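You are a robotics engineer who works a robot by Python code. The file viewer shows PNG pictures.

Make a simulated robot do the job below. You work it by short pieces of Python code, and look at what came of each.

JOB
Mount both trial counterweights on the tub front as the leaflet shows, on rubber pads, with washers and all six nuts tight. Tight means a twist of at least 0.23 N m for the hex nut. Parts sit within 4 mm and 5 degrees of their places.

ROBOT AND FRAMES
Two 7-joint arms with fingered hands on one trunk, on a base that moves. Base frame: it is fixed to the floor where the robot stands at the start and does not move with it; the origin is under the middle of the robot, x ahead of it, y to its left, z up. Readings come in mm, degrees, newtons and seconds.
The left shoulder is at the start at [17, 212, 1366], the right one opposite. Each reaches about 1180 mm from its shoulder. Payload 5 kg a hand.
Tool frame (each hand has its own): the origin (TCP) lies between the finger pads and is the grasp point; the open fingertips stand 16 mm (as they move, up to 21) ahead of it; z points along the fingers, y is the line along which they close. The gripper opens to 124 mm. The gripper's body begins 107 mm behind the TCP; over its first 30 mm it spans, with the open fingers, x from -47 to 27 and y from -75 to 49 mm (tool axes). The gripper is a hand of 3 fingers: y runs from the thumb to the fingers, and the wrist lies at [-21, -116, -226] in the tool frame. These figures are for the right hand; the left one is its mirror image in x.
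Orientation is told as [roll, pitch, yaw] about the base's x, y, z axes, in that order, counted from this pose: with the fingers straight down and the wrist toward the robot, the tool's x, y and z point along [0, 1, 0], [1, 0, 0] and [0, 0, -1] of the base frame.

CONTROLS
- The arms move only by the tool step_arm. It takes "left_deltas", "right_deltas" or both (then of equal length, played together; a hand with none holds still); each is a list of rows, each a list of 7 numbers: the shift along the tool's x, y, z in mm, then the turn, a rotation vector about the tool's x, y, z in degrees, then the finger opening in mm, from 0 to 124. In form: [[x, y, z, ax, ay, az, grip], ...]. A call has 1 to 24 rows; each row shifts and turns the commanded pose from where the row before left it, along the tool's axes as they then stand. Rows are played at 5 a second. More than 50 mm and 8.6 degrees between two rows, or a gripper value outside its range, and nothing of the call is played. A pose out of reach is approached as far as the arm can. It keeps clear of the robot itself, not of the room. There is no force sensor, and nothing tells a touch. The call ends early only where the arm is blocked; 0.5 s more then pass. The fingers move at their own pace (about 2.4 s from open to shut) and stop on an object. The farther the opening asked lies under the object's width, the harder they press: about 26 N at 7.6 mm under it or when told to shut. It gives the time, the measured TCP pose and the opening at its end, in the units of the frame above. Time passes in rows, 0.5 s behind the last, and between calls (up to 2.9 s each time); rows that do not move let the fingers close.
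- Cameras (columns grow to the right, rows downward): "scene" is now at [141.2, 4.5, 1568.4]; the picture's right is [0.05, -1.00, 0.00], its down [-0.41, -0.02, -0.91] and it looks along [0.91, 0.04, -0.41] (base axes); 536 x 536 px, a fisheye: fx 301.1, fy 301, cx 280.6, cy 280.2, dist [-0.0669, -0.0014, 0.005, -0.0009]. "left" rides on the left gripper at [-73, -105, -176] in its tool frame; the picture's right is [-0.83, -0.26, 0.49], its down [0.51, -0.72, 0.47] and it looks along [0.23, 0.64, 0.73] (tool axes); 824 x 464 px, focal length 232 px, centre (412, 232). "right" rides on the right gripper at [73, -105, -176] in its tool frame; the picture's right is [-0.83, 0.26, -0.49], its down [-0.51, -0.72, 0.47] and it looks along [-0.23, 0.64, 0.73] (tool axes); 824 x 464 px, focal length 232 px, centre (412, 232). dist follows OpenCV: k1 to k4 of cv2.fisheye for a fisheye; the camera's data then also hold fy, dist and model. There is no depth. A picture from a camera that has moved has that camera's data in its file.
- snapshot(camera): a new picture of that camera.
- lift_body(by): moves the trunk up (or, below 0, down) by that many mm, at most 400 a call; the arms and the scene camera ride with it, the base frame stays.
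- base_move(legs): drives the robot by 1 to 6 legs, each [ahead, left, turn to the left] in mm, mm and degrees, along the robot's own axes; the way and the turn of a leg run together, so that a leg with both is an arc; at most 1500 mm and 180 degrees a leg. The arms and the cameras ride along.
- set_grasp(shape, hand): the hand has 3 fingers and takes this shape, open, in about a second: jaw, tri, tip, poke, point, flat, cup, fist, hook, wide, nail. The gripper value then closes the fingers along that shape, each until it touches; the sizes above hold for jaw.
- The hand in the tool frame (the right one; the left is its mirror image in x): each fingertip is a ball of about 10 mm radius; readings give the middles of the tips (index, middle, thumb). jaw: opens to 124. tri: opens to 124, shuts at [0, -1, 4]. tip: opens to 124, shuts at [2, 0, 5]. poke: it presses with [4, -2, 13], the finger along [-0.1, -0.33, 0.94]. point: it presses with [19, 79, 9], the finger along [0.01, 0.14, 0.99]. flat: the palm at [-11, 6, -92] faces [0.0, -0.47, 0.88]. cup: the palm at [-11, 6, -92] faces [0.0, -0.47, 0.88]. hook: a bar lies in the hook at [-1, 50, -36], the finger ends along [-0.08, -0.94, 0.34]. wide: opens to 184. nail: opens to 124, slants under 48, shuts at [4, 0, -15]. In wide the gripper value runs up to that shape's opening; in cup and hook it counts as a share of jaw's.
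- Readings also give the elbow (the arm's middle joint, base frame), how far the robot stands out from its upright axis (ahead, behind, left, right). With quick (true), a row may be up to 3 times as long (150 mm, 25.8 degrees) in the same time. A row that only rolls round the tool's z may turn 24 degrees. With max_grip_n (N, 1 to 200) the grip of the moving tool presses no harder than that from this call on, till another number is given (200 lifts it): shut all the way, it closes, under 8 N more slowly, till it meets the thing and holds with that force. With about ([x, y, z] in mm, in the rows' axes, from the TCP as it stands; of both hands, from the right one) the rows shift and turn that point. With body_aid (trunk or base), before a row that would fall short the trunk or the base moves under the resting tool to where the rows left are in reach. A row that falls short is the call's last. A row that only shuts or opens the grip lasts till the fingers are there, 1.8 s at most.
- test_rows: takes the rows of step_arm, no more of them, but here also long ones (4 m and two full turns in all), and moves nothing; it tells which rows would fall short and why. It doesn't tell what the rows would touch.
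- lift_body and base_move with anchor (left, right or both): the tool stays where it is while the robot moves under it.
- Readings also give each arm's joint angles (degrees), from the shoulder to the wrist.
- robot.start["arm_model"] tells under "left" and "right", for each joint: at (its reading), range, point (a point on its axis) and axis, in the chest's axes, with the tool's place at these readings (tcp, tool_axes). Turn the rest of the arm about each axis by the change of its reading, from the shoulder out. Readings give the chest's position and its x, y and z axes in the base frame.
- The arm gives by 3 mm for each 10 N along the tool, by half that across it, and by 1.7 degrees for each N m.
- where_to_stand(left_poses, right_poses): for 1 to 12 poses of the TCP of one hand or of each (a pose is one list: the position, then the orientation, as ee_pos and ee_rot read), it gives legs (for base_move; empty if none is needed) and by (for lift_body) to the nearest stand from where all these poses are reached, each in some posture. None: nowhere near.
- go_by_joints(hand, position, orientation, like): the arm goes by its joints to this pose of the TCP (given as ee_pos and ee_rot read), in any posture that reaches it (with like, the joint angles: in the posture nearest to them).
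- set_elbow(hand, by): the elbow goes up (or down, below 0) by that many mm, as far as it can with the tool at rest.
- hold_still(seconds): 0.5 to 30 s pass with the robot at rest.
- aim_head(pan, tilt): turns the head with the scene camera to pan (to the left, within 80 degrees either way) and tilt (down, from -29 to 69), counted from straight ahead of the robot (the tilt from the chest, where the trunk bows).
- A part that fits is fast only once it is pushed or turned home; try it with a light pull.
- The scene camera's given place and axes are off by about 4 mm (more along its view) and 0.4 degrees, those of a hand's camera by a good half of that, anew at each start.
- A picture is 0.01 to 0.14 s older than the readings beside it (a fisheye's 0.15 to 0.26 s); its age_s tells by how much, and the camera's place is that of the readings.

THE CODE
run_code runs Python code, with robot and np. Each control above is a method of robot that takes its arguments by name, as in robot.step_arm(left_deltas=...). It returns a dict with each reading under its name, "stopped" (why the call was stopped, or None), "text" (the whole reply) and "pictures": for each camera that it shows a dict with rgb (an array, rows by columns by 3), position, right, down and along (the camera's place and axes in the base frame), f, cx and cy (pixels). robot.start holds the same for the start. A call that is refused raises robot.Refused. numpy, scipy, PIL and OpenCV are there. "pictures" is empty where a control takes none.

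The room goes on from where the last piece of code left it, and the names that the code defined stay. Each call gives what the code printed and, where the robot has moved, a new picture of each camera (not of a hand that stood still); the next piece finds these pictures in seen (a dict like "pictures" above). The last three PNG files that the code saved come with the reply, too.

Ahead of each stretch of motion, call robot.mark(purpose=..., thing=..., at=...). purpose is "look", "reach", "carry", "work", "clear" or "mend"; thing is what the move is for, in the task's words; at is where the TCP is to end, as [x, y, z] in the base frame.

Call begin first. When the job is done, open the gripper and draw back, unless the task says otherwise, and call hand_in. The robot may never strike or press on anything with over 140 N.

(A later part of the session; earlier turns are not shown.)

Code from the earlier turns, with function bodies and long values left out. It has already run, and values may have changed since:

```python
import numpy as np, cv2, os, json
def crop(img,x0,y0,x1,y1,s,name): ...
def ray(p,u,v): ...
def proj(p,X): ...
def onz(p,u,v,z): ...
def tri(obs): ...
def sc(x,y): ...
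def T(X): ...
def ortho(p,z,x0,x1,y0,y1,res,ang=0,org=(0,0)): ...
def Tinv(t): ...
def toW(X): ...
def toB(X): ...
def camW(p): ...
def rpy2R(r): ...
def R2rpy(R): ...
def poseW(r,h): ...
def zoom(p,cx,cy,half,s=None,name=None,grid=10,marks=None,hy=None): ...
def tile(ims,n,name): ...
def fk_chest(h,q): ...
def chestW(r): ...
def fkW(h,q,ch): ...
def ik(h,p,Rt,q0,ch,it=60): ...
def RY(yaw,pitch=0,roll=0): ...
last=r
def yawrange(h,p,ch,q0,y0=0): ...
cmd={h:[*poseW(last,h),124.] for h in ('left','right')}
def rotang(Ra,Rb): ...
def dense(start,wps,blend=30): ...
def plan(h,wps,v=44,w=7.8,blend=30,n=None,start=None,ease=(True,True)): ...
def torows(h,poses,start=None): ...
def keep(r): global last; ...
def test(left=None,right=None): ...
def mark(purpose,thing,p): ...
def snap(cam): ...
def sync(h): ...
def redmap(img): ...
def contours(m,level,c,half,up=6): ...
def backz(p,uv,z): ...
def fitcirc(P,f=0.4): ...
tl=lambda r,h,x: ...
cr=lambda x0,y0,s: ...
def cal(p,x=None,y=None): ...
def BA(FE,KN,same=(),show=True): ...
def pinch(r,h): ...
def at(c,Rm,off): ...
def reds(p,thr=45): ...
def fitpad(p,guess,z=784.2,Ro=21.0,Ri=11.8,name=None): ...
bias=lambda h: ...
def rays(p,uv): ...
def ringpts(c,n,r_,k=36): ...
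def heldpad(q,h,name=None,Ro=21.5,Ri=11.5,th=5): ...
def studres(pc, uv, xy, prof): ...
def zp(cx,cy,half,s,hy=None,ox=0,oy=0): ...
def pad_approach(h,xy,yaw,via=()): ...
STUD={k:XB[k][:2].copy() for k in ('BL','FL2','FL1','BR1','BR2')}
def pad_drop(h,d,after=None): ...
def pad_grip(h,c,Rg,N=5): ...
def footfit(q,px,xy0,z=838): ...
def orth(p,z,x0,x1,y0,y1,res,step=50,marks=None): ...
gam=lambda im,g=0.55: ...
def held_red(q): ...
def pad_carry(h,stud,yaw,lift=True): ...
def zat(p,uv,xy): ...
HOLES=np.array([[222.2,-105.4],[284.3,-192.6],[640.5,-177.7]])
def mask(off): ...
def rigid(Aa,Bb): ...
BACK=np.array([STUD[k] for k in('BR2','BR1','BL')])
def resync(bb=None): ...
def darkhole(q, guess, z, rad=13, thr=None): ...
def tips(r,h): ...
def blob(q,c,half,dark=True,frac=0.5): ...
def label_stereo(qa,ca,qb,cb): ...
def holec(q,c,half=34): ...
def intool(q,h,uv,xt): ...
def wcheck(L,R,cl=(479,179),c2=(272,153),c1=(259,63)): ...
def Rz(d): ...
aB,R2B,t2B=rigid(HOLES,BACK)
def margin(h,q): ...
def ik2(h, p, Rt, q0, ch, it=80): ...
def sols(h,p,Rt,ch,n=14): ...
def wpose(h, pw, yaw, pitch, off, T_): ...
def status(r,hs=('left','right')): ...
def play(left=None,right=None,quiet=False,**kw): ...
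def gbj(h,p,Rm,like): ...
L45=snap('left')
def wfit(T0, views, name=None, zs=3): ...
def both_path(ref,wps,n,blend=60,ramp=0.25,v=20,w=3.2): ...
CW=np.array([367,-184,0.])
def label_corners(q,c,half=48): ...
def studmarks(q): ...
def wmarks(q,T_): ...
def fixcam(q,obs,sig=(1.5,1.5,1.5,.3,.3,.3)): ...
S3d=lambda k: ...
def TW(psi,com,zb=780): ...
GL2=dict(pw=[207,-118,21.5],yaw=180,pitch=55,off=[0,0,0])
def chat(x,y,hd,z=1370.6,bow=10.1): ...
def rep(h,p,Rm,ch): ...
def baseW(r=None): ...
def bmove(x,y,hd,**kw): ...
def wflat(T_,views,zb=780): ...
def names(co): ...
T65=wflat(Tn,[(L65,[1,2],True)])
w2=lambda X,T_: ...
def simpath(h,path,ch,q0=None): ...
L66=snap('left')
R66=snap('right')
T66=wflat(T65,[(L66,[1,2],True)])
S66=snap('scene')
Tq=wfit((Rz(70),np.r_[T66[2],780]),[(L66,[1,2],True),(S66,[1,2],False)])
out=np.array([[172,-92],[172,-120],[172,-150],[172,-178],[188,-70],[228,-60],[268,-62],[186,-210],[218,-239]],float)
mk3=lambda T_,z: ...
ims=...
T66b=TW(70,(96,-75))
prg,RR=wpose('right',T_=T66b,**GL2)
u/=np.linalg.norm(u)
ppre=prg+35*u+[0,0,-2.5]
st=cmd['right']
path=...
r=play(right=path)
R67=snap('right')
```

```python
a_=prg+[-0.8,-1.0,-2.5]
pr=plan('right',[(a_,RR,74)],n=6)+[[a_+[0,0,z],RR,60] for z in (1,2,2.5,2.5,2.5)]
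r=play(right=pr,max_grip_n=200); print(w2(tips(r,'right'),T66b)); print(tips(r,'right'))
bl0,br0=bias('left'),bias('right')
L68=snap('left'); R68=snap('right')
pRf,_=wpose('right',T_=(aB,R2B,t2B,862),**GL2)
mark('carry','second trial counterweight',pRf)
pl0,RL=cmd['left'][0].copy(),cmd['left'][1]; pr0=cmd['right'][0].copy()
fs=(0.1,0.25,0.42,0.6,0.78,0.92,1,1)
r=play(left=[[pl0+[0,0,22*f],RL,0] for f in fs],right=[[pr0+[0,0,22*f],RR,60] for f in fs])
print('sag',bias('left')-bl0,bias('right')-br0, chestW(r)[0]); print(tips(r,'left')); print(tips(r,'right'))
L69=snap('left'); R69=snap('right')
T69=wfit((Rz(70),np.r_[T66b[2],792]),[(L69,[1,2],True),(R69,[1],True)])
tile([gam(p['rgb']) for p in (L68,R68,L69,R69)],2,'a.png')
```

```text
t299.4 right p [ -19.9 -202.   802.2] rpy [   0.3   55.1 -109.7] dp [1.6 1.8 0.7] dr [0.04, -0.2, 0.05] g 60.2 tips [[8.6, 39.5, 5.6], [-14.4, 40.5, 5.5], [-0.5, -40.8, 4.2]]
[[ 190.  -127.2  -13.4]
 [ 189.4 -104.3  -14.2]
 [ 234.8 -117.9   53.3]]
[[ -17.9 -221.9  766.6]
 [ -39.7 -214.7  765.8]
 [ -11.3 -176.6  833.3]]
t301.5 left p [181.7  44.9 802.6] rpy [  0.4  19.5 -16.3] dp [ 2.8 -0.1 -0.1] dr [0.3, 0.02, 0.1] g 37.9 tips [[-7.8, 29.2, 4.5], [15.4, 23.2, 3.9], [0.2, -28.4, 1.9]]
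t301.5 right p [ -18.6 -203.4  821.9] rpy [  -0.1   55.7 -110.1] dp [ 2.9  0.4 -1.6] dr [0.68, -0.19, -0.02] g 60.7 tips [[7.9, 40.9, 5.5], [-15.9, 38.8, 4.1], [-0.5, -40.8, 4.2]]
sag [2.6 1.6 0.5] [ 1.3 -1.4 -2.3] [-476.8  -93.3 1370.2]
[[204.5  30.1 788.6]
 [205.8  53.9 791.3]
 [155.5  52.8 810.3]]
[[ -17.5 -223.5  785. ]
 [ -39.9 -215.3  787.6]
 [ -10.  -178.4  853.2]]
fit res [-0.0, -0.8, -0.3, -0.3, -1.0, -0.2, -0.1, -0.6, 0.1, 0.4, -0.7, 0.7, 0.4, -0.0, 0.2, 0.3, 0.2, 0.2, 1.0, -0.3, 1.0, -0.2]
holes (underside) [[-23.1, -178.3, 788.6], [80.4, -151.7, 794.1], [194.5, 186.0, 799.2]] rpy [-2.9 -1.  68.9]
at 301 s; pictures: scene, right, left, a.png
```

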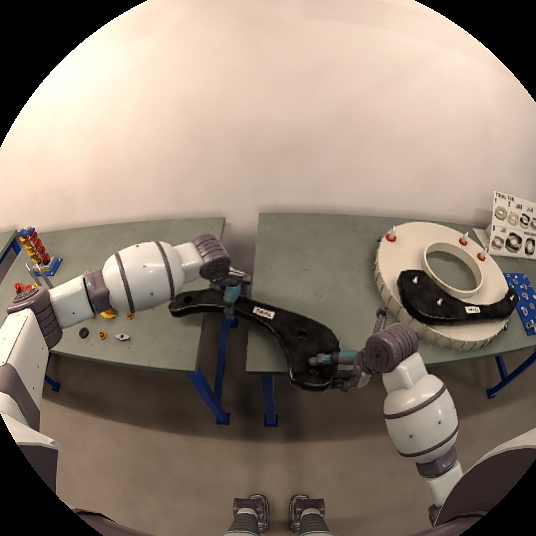

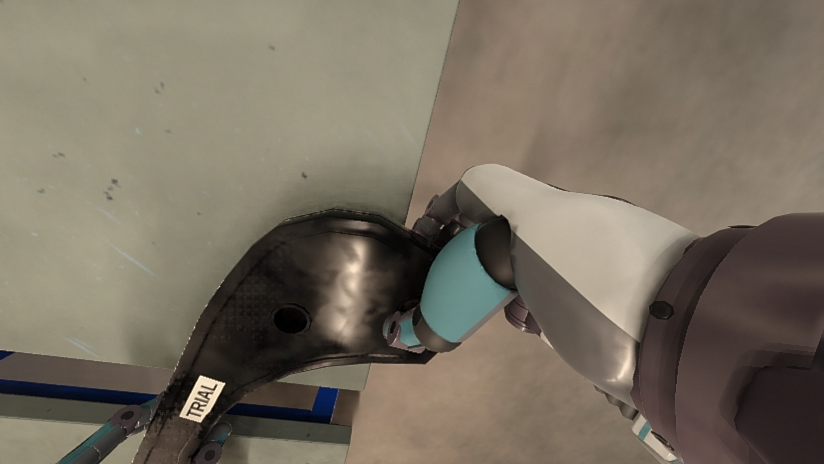

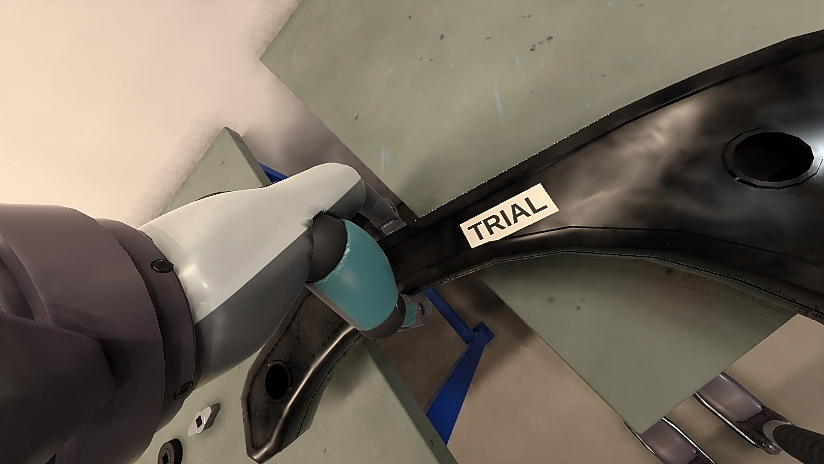

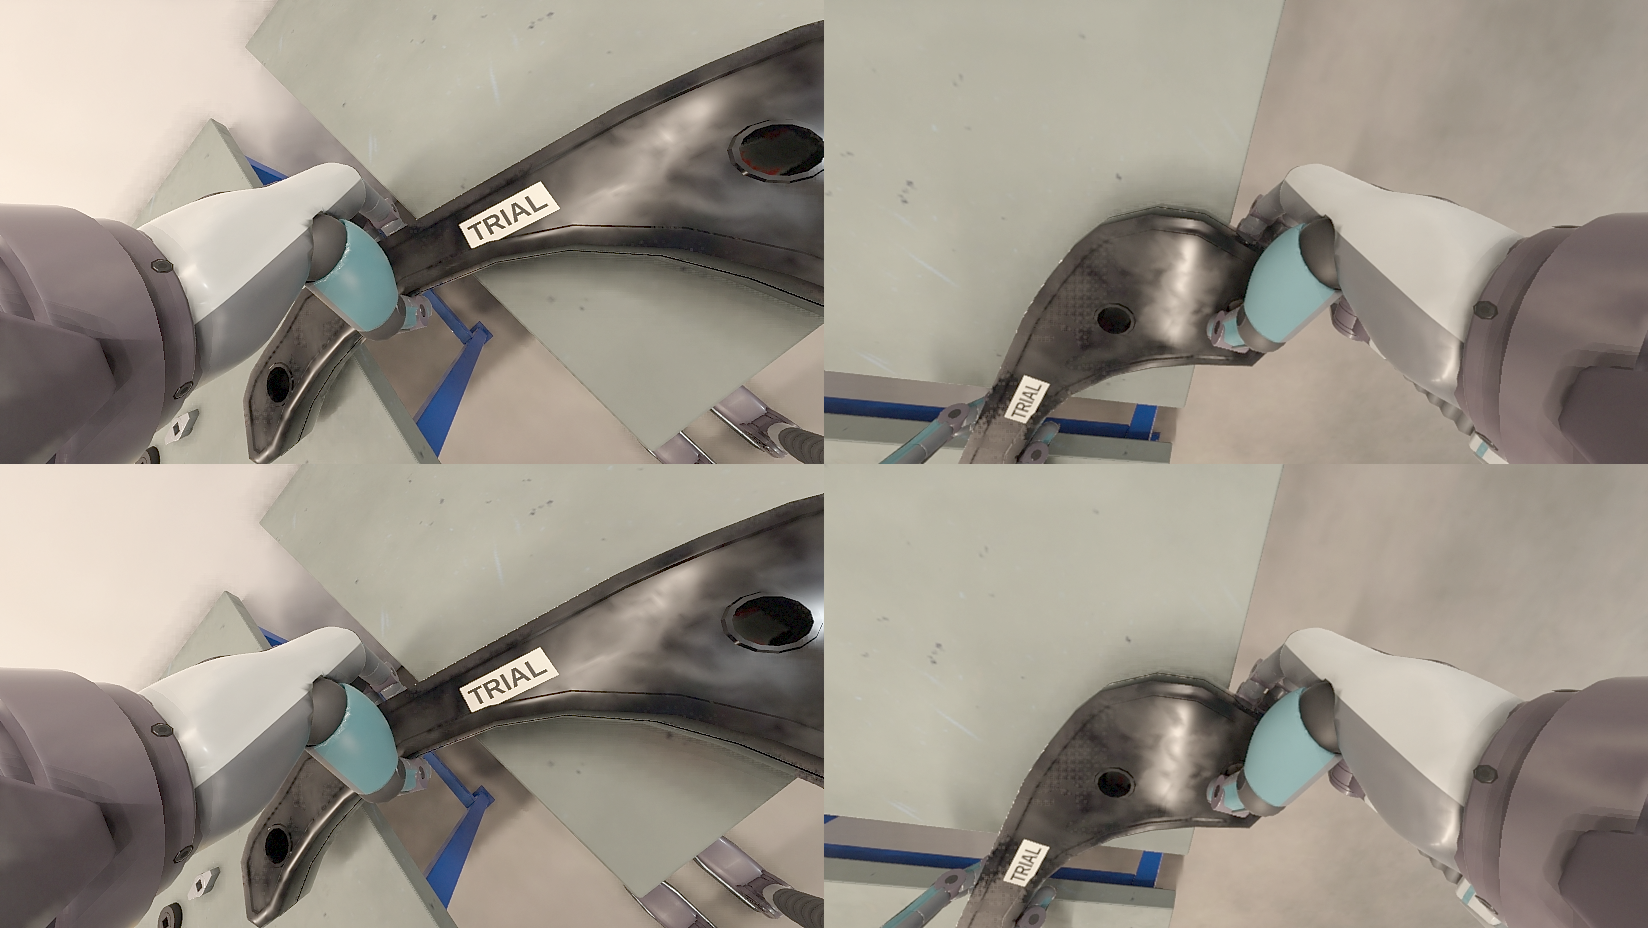

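```python
com=T69[0]@CW+T69[1]; cf=R2B@CW[:2]+t2B; print(com,cf,aB)
tgt=np.array([cf[0]+295-478.4,-92.4-65,950]); print(tgt)
pp,P=both_path(com,[(com+[0,0,70],0),(tgt,aB-69.2)],n=24,blend=45)
for x in pp['left']: x[2]=0
print([round(np.linalg.norm(np.diff([x[0] for x in pp[h]],axis=0),axis=1).max(),1) for h in pp])
t=test(**pp)
if 'every row is in reach' in t['text']:
    r=play(**pp); print(r['left_joint angles'],r['right_joint angles'],chestW(r)[0]); print(tips(r,'left')); print(tips(r,'right'))
    L70=snap('left'); R70=snap('right')
    Rr=Rz(aB-69.2); T70=wfit((Rr@T69[0],Rr@(T69[1]-com)+tgt),[(L70,[1,2],True),(R70,[1],True)]); print(T70[0]@CW+T70[1])
```

```text
[102.1 -71.5 795. ] [ 489.5 -782.2] 88.8131532011271
[ 306.1 -157.4  950. ]
[np.float64(15.6), np.float64(21.0)]
24 rows: every row is in reach
left fingertips at the last pose, as now bent (base frame): [[845.0, 113.0, 945.0], [825.0, 125.0, 947.0], [802.0, 81.0, 966.0]]
right fingertips at the last pose, as now bent (base frame): [[957.0, -204.0, 943.0], [938.0, -219.0, 944.0], [921.0, -175.0, 1010.0]]
t307.0 left p [339.9 -22.2 956.1] rpy [ 0.4 19.6  3.4] dp [ 0.5 -0.3 -1.6] dr [0.27, 0.22, 0.19] g 37.9 tips [[-7.7, 29.5, 4.5], [15.4, 23.2, 3.9], [-0.6, -26.6, 2.0]]
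t307.0 right p [ 236.1 -323.   972.4] rpy [ -0.7  55.9 -91.2] dp [ 2.   0.5 -6.1] dr [0.91, 0.38, -0.24] g 60.5 tips [[7.5, 39.9, 4.6], [-15.7, 39.9, 4.4], [-0.5, -40.8, 4.2]]
[81.0, 24.3, -76.5, 71.5, 58.3, -78.1, 49.8] [47.8, 36.2, -25.6, 89.2, 64.7, -102.2, 116.8] [-475.8  -93.7 1368.4]
[[366.6 -28.3 941.9]
 [359.5  -5.6 944.7]
 [314.2 -24.3 963.1]]
[[ 243.1 -341.7  936.7]
 [ 219.9 -341.6  937. ]
 [ 236.1 -296.7 1003.8]]
fit res [0.4, 0.1, -0.1, -0.1, -0.7, 0.5, 0.0, 0.2, 0.2, 1.0, -0.3, 1.3, -0.7, -1.1, -0.5, 0.1, -0.6, -0.2, 0.6, -0.7, -1.4, -1.0]
holes (underside) [[225.1, -302.8, 939.5], [313.4, -242.6, 946.2], [305.8, 113.8, 951.3]] rpy [-3.7 -1.  88.8]
[ 306.5 -159.7  947. ]
at 307 s; pictures: scene, right, left
```

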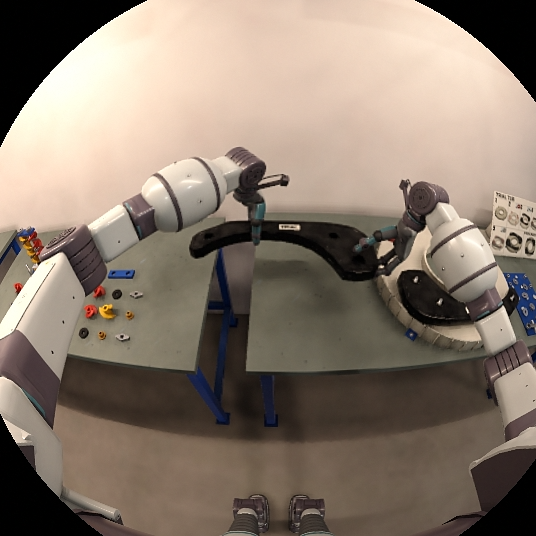

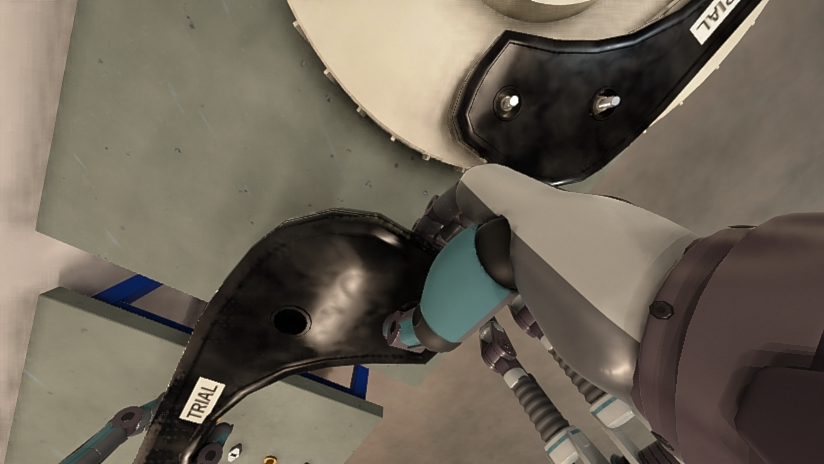

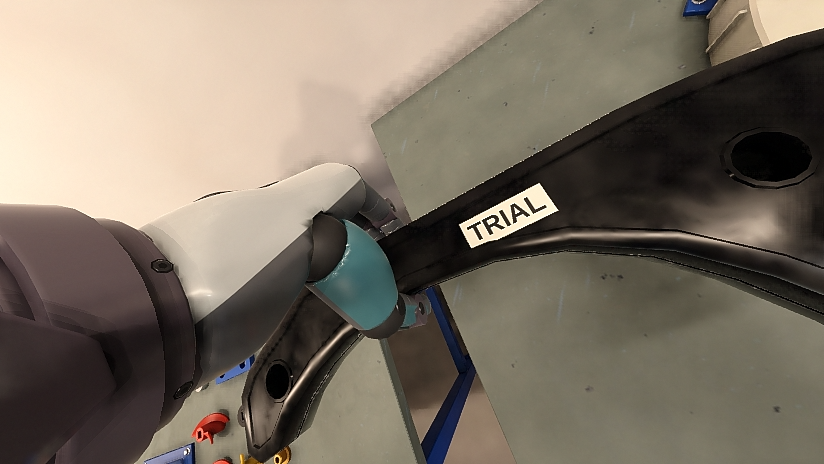

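```python
print(toW(last['right_elbow']),toW(last['left_elbow']))
b0=baseW(); c70=T70[0]@CW+T70[1]; bb={h:bias(h) for h in cmd}
pr_,Rr_=poseW(last,'right'); Trel=(Rr_.T@T70[0],Rr_.T@(T70[1]-pr_))
r=bmove(b0[0]+cf[0]-c70[0]-3,b0[1]+cf[1]-c70[1],b0[2]); resync(); status(r); print(chestW(r)[0])
L71=snap('left'); R71=snap('right'); S71=snap('scene')
pr_,Rr_=poseW(last,'right'); T71=wfit((Rr_@Trel[0],Rr_@Trel[1]+pr_),[(L71,[1,2],True),(R71,[1],True)]); print(T71[0]@CW+T71[1],BACK)
```

```text
[-193.9 -572.6 1075.3] [ -32.   281.9 1224.7]
base [-295.9 -729.5    0.5] None
t313.6 left p [ 520.7 -658.   954.8] rpy [ 0.3 19.8  3.4] dp [0. 0. 0.] dr [0.0, 0.0, 0.0] g 37.6 tips [[-7.7, 29.5, 4.5], [15.4, 23.2, 3.9], [-0.6, -26.6, 2.0]]
t313.6 right p [ 416.3 -958.8  974.3] rpy [ -0.8  55.9 -91.1] dp [0. 0. 0.] dr [0.0, 0.0, 0.0] g 60.1 tips [[7.5, 39.9, 4.6], [-15.1, 39.7, 5.2], [-0.5, -40.8, 4.2]]
[-293.8 -729.5 1370.4]
fit res [0.3, -0.5, -0.4, -0.3, -1.5, 0.1, -0.4, -0.6, -0.2, 0.5, -0.9, 1.0, 0.2, -0.8, 0.2, 0.3, -0.1, 0.5, 0.7, -0.6, 1.1, -0.6]
holes (underside) [[406.4, -937.1, 938.1], [494.5, -876.9, 946.1], [486.9, -520.5, 949.6]] rpy [-4.7 -0.8 88.8]
[ 487.6 -794.1  946.5] [[ 407.5 -924.8]
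 [ 497.  -864.6]
 [ 488.7 -509.5]]
at 314 s; pictures: scene, right, left
```

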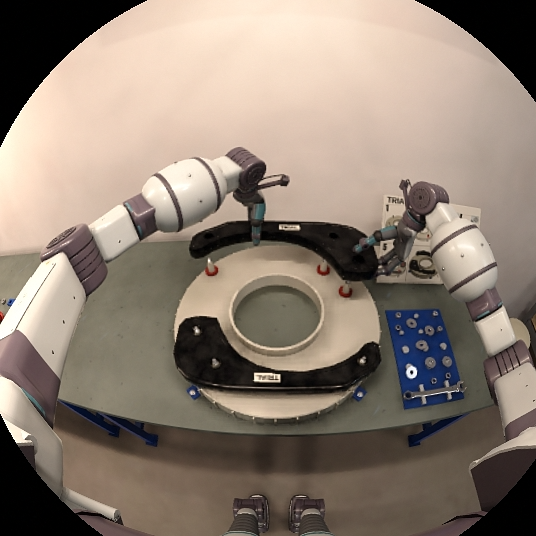

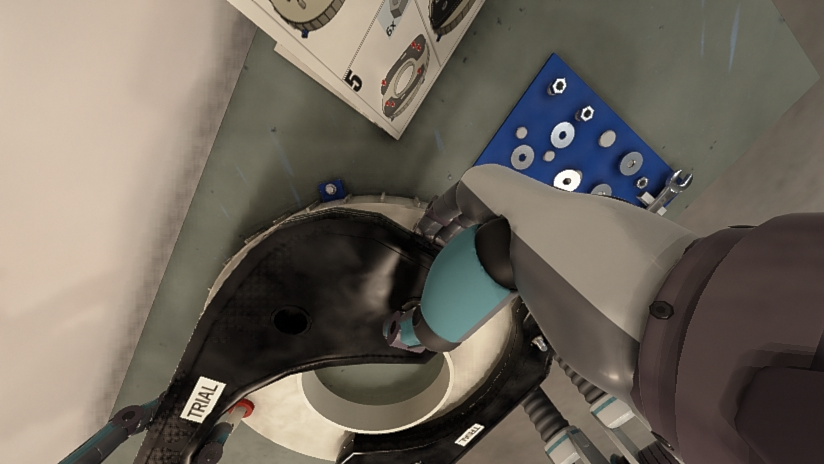

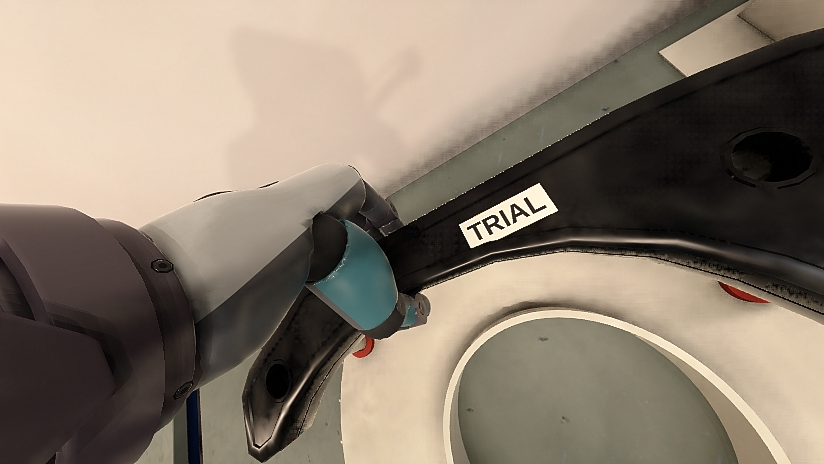

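```python
tile([zoom(S71,280,310,110,4,marks=np.vstack([studmarks(S71),wmarks(S71,T71)])),zoom(R71,470,340,110,4,marks=np.vstack([studmarks(R71),proj(cal(R71),ringpts(np.array([323,-719.5,868]),np.array([0,0,1.]),130,36))]))],2,'a.png')
zoom(L71,560,330,230,3,'b.png',hy=130,grid=20,marks=np.vstack([studmarks(L71),proj(cal(L71),ringpts(np.array([323,-719.5,868]),np.array([0,0,1.]),130,36)),proj(cal(L71),ringpts(np.array([*STUD['BL'],845]),np.array([0,0,1.]),21.4,18)),proj(cal(L71),ringpts(np.array([*STUD['BR2'],845]),np.array([0,0,1.]),21.4,18))]))
print(tips(last,'left'),tips(last,'right'))
```

```text
[[ 547.3 -664.1  940.5]
 [ 540.3 -641.4  943.3]
 [ 495.1 -660.1  961.9]] [[ 423.4 -977.4  938.6]
 [ 400.8 -976.6  938.6]
 [ 416.2 -932.4 1005.7]]
at 314 s; pictures: a.png, b.png
```

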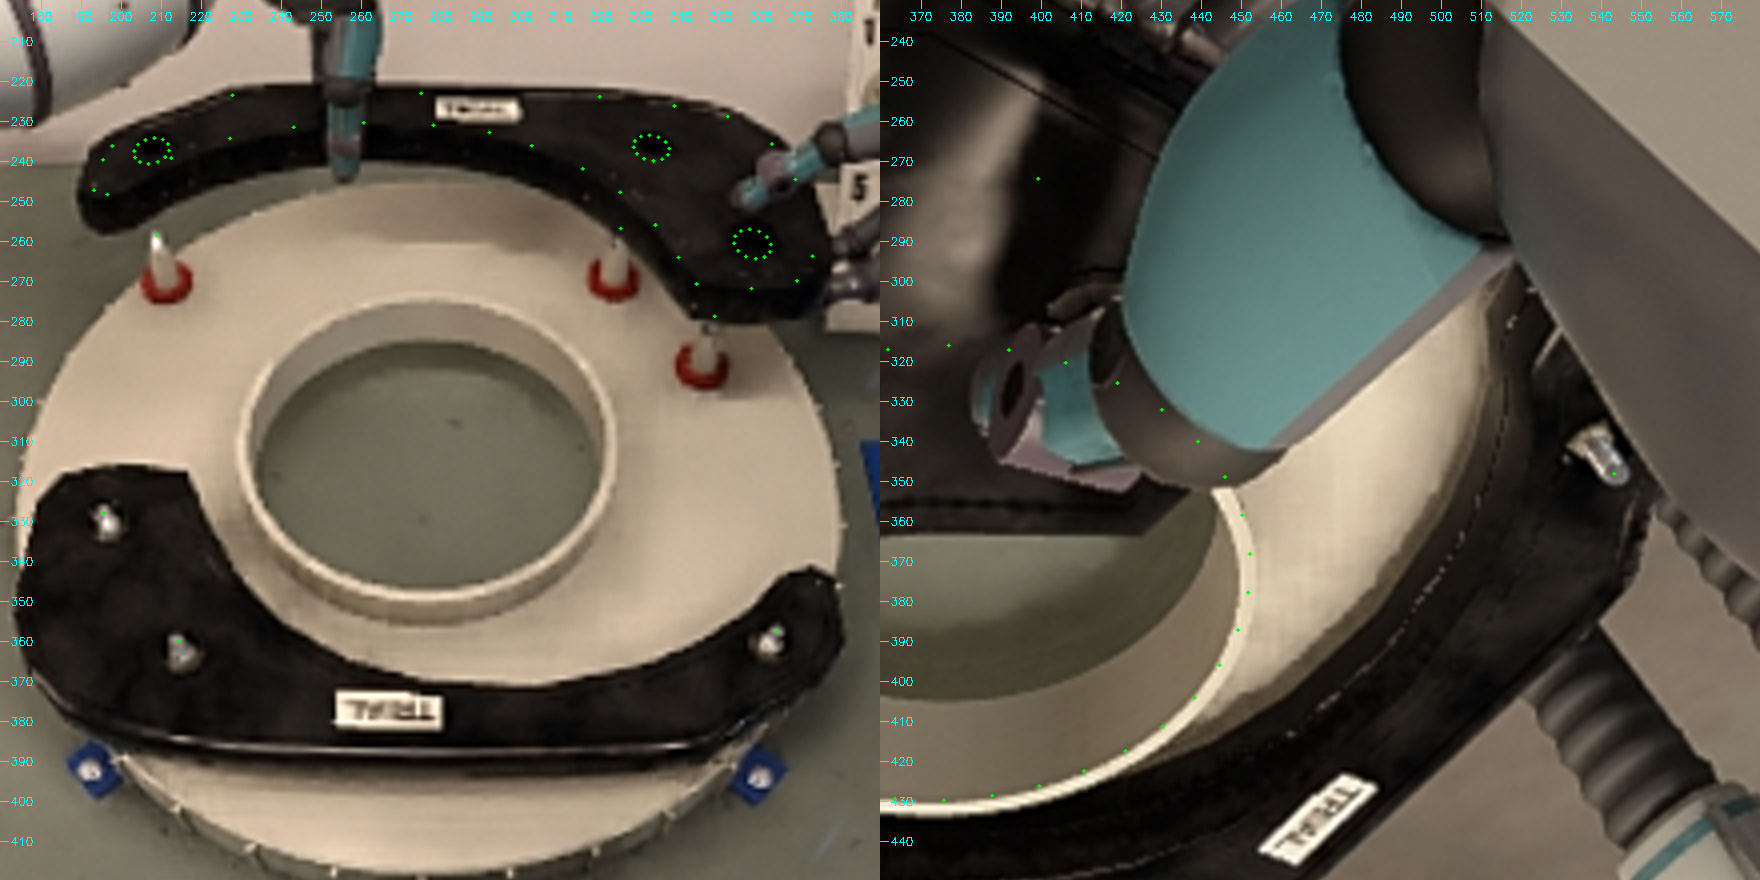

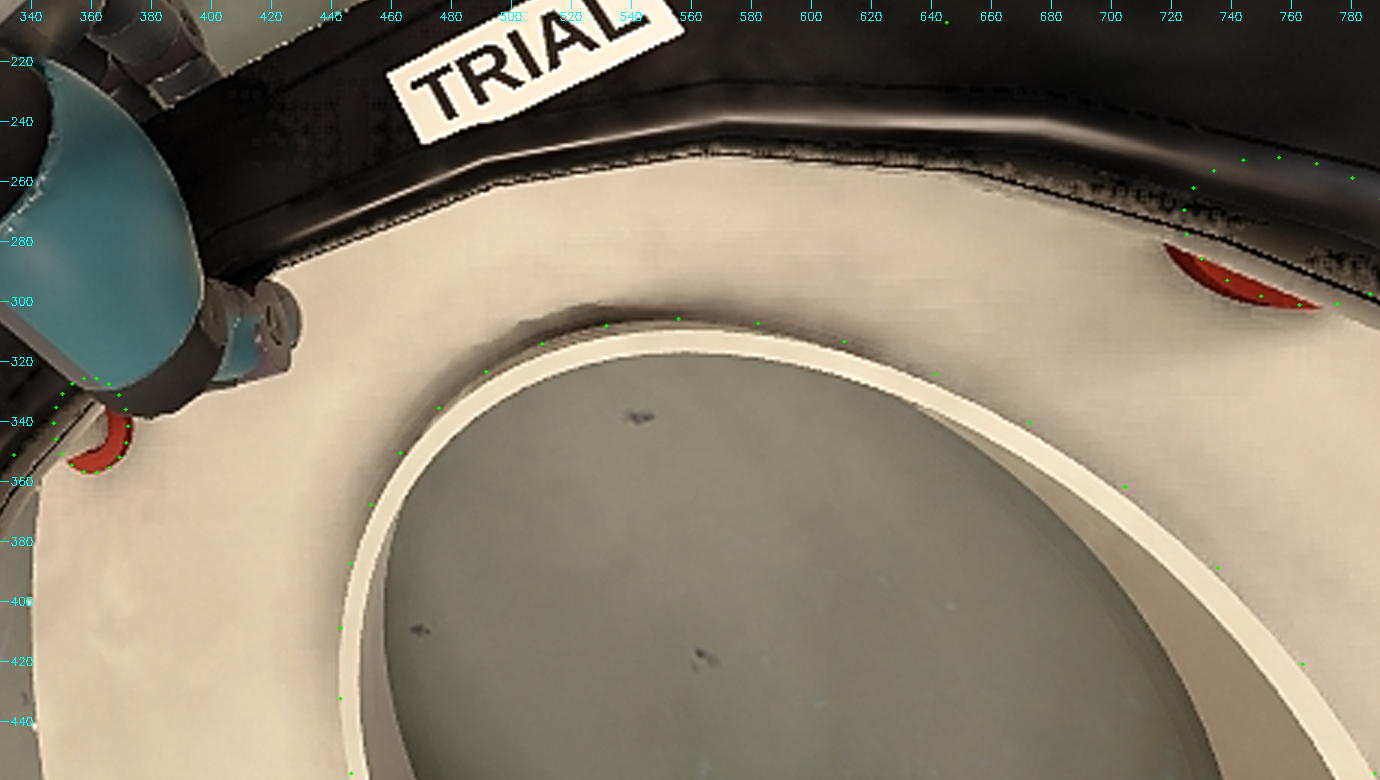

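```python
pl0,pr0=cmd['left'][0].copy(),cmd['right'][0].copy(); RL,RR=cmd['left'][1],cmd['right'][1]
dl,dr=np.array([2.0,11.6,0]),np.array([2.0,12.0,0])
r=play(left=plan('left',[(pl0+dl+[0,0,-25],RL,0),(pl0+dl+[0,0,-59],RL,0)],n=12,blend=10),right=plan('right',[(pr0+dr+[0,0,-23],RR,60),(pr0+dr+[0,0,-56],RR,60)],n=12,blend=10))
print(tips(r,'left'),tips(r,'right'))
L72=snap('left'); R72=snap('right'); S72=snap('scene')
pr_,Rr_=poseW(last,'right'); T72=wfit((Rr_@Trel[0],Rr_@Trel[1]+pr_),[(L72,[1,2],True),(R72,[1],True),(S72,[0,1,2],False)]); print(BACK)
tile([gam(zoom(R72,290,320,40,8)),gam(zoom(L72,285,380,40,8)),gam(zoom(S72,335,265,40,8)),gam(zoom(S72,215,255,40,8))],2,'a.png')
```

```text
t316.5 left p [ 522.7 -645.1  895.9] rpy [ 0.3 19.8  3.4] dp [-0.   1.4  0.1] dr [0.0, 0.0, 0.0] g 37.6 tips [[-7.7, 29.5, 4.5], [15.4, 23.2, 3.9], [-0.6, -26.6, 2.0]]
t316.5 right p [ 419.  -947.1  917.8] rpy [ -1.   55.8 -91.2] dp [ 0.7 -0.3 -0.5] dr [-0.1, 0.11, 0.07] g 60.1 tips [[9.3, 38.9, 4.7], [-16.0, 40.4, 5.8], [-0.5, -40.8, 4.2]]
[[ 549.3 -651.2  881.6]
 [ 542.3 -628.5  884.4]
 [ 497.1 -647.2  903. ]] [[ 427.9 -965.2  882.9]
 [ 402.5 -964.9  881.3]
 [ 419.  -920.7  949.2]]
fit res [0.3, -1.3, -0.8, -0.3, -1.3, -0.0, -0.5, -0.6, -0.2, 0.2, -0.9, 0.8, 0.1, -0.3, 0.4, 0.1, 0.3, 0.3, 0.7, -0.4, 1.2, -0.4, -0.5, 2.0, -0.4, 0.9, -0.1, 1.4]
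holes (underside) [[408.2, -926.7, 884.8], [496.2, -866.0, 890.4], [486.8, -509.6, 890.9]] rpy [-3.5 -0.2 89.1]
[[ 407.5 -924.8]
 [ 497.  -864.6]
 [ 488.7 -509.5]]
at 317 s; pictures: scene, right, left, a.png
```

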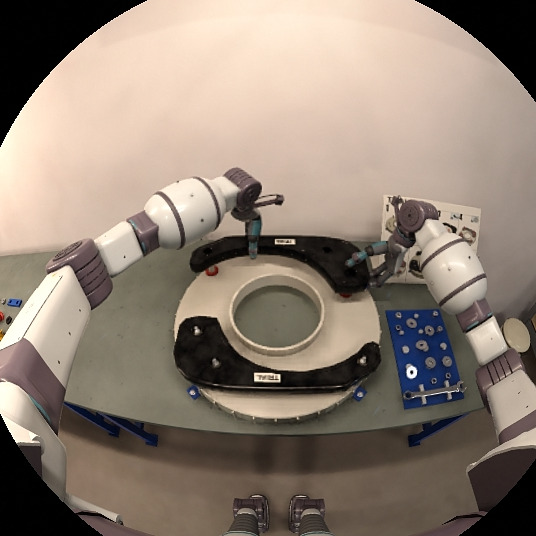

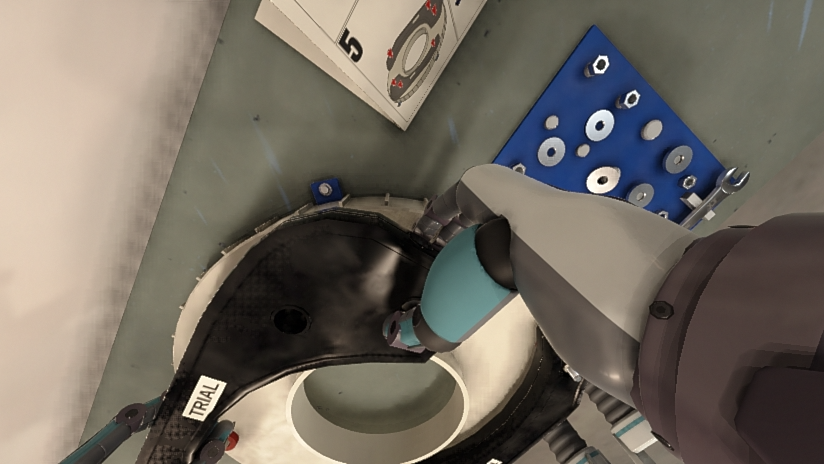

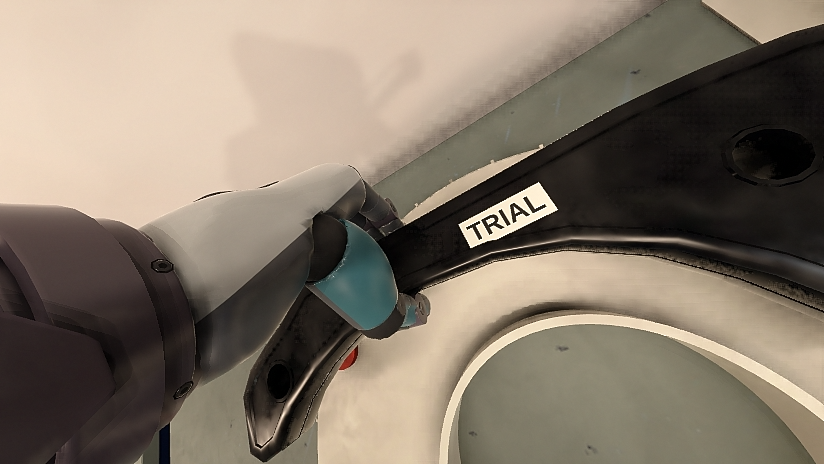

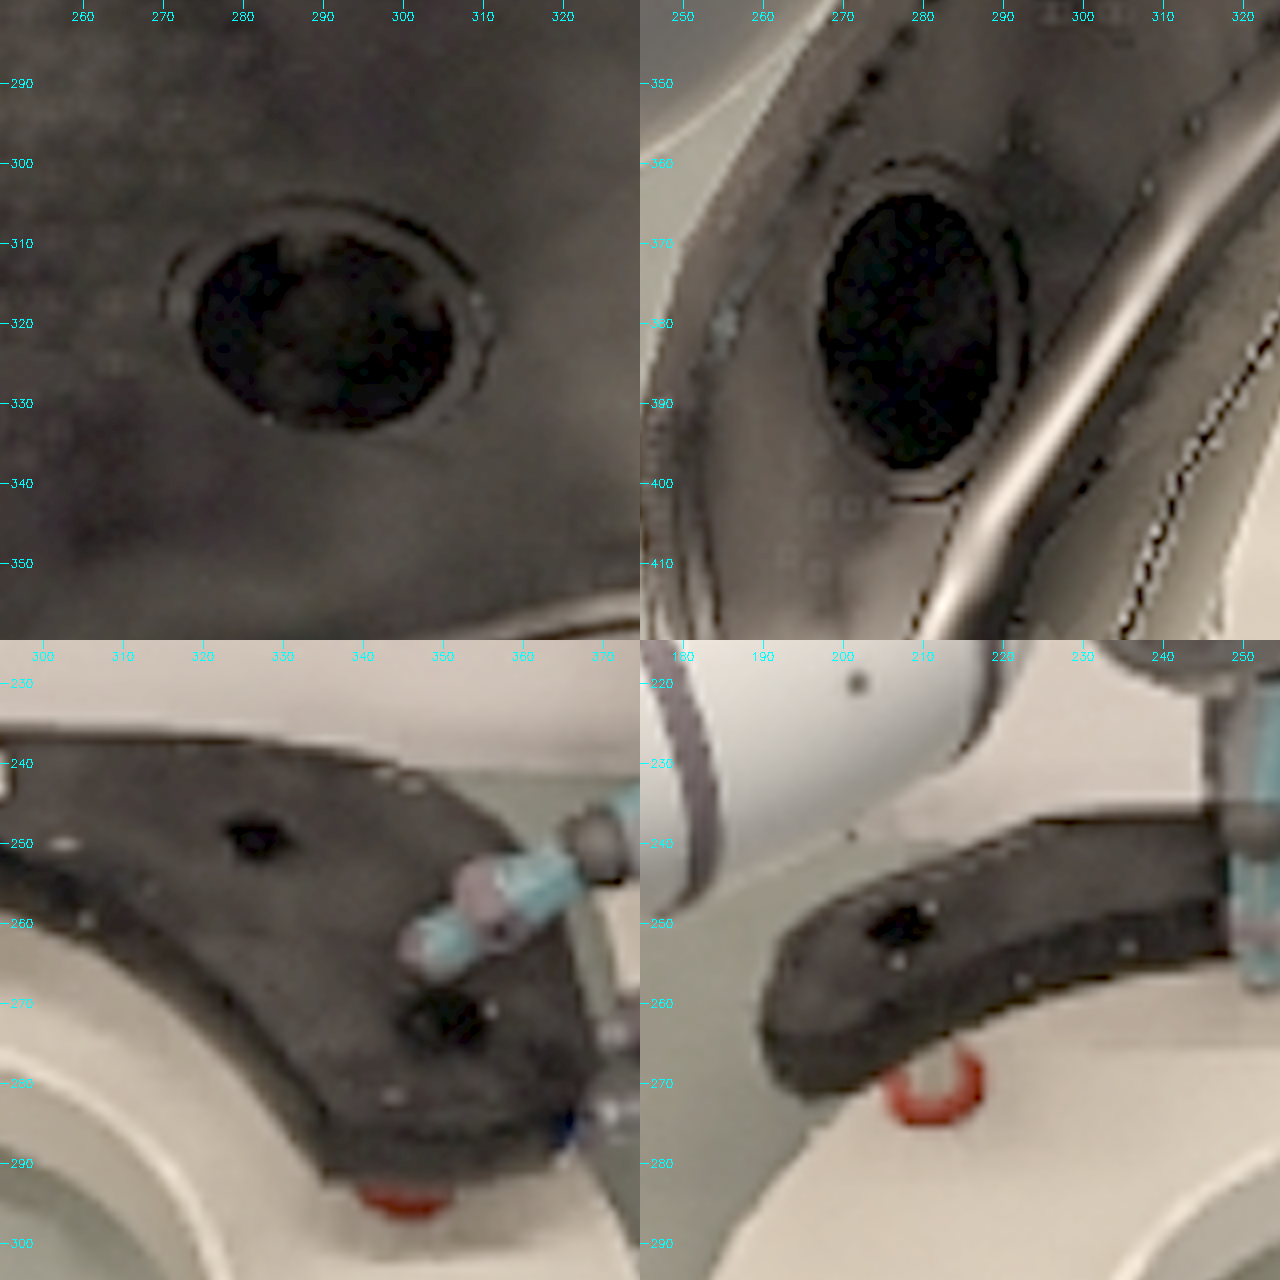

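```python
pl0,pr0=cmd['left'][0].copy(),cmd['right'][0].copy()
bl0,br0=bias('left'),bias('right'); zl,zr=tips(last,'left')[:2,2].min(),tips(last,'right')[:2,2].min()
dl,dr=np.array([1.0,0.3,0]),np.array([-0.5,1.0,0])
r=play(left=plan('left',[(pl0+dl+[0,0,-5],RL,0),(pl0+dl+[0,0,849.5-zl],RL,0)],n=8,blend=3),right=plan('right',[(pr0+dr+[0,0,-5],RR,60),(pr0+dr+[0,0,849-zr],RR,60)],n=8,blend=3))
print('change',bias('left')-bl0,bias('right')-br0); print(tips(r,'left')); print(tips(r,'right'))
L73=snap('left'); R73=snap('right'); S73=snap('scene')
pr_,Rr_=poseW(last,'right'); T73=wfit((Rr_@Trel[0],Rr_@Trel[1]+pr_),[(L73,[2],True),(R73,[1],True)])
tile([gam(zoom(R73,290,320,40,8)),gam(zoom(L73,285,380,40,8)),gam(zoom(S73,335,275,40,8)),gam(zoom(S73,215,260,40,8))],2,'a.png')
```

```text
t318.6 left p [ 523.9 -645.8  865.7] rpy [ 0.1 19.6  3.3] dp [0.2 0.3 2. ] dr [-0.18, -0.21, -0.03] g 37.6 tips [[-8.5, 28.7, 4.6], [15.0, 24.2, 3.6], [1.4, -26.9, 2.6]]
t318.6 right p [ 419.1 -948.   889. ] rpy [ -0.6  55.1 -90.7] dp [ 1.3 -2.2  3. ] dr [-0.8, -0.1, 0.24] g 57.7 tips [[7.8, 37.0, 3.2], [-15.7, 35.7, 3.5], [-0.5, -40.8, 4.2]]
change [ 0.2 -1.1  1.9] [ 0.6 -1.8  3.5]
[[ 549.8 -652.8  851.7]
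 [ 544.6 -629.6  854.2]
 [ 497.7 -645.9  872.3]]
[[ 426.6 -966.5  856.8]
 [ 403.1 -965.5  857.8]
 [ 418.9 -921.2  920.1]]
fit res [-0.2, -0.3, -0.7, 0.2, 0.2, -0.5, 0.6, 0.2, -0.2, 0.8, -0.5, -0.2, -0.1, 0.1, -0.1, 0.2, 0.3, -0.2, 0.6, -0.2]
holes (underside) [[406.6, -927.1, 861.1], [495.1, -867.0, 863.7], [488.6, -510.6, 858.8]] rpy [-2.2  0.7 88.7]
at 319 s; pictures: scene, right, left, a.png
```

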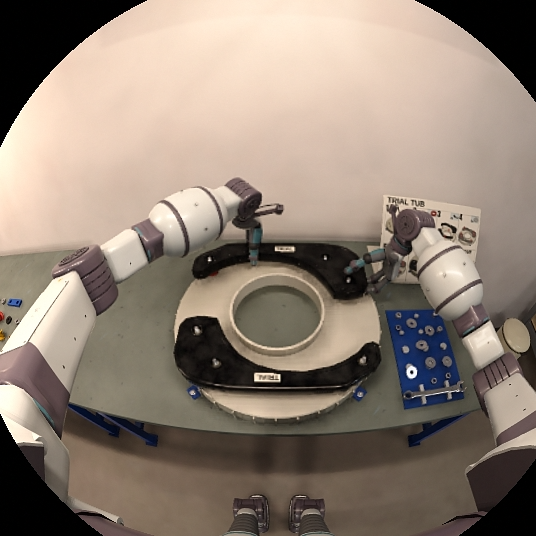

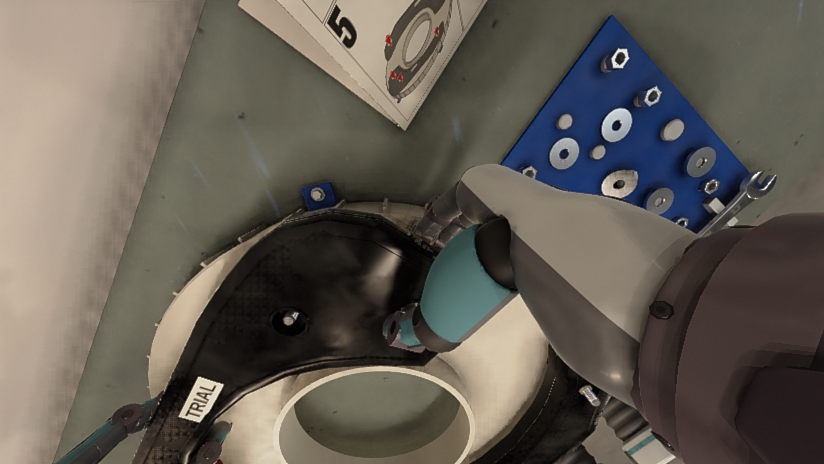

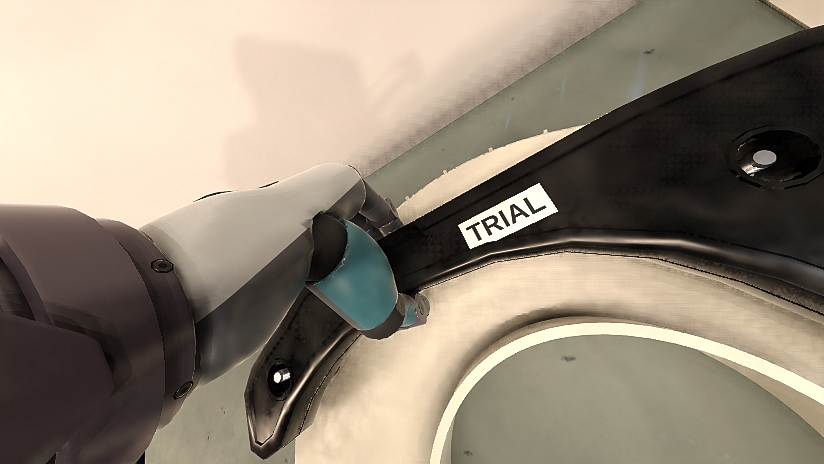

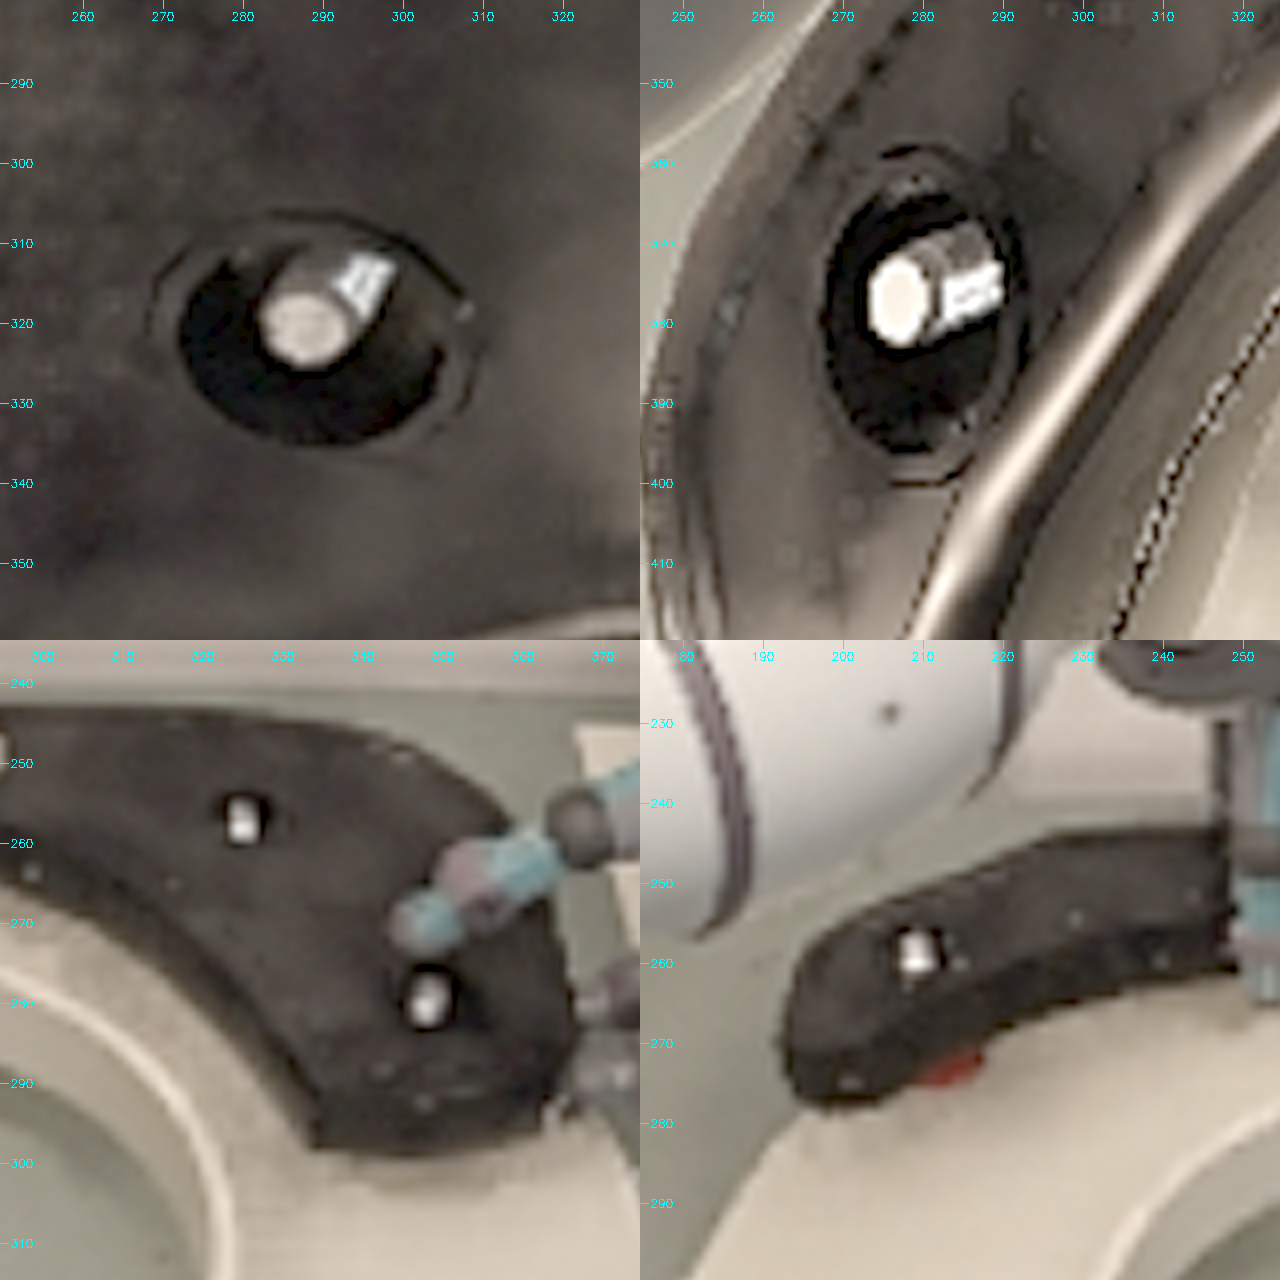

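```python
pl0,pr0=cmd['left'][0].copy(),cmd['right'][0].copy()
mark('clear','second trial counterweight',pr0+[0,-42,-2])
path=[[pr0+[0,-y,z],RR,60] for y,z in ((2,0),(6,-0.5),(10,-0.5),(14,-0.5),(17,-0.5),(20,-0.5),(23,-0.5),(26,-1),(29,-1.5),(33,-1.5),(38,-1),(42,0))]
r=play(right=path); print(tips(r,'right'))
L74=snap('left'); R74=snap('right')
r=play(left=[[pl0+[0,0,z],RL,g] for g,z in ((36,-0.5),(42,-0.5),(47,-0.5),(52,0),(57,0.5),(62,1),(67,2),(72,3),(78,4),(84,5),(88,5))]); print(tips(r,'left'))
L75=snap('left'); R75=snap('right'); S75=snap('scene')
T75=wfit((Rz(aB),np.r_[t2B,845]),[(L75,[],True),(R75,[],True)])
tile([gam(p['rgb']) for p in (L74,R74,L75,R75)],2,'a.png')
```

```text
t322.1 right p [ 415.  -986.6  889. ] rpy [ -0.1  55.  -90.4] dp [-2.7  1.2  3. ] dr [-0.91, -0.39, 0.12] g 60.5 tips [[7.9, 39.1, 5.0], [-16.5, 39.5, 5.4], [-0.5, -40.8, 4.2]]
[[  422.8 -1005.    854.1]
 [  398.4 -1004.7   853.6]
 [  414.7  -959.7   920. ]]
t325.8 left p [ 522.5 -646.9  875. ] rpy [-0.1 19.1  2.9] dp [-1.2 -0.7  6.3] dr [-0.34, -0.72, -0.37] g 92.3 tips [[-7.8, 60.7, 3.8], [14.6, 53.6, 5.1], [-0.4, -54.6, 3.9]]
[[ 578.9 -651.8  851.6]
 [ 570.7 -629.8  852.6]
 [ 469.7 -649.9  889.2]]
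fit res [-0.5, -0.2, -0.1, -0.5, 0.3, -0.1, -0.3, 0.2, 0.1, 0.0, 0.3, -0.0, 0.1, 0.0, 0.3, 0.0]
holes (underside) [[403.9, -925.1, 846.0], [492.8, -865.4, 846.0], [487.7, -509.0, 847.5]] rpy [ 0.2 -0.2 88.4]
at 326 s; pictures: scene, right, left, a.png
```

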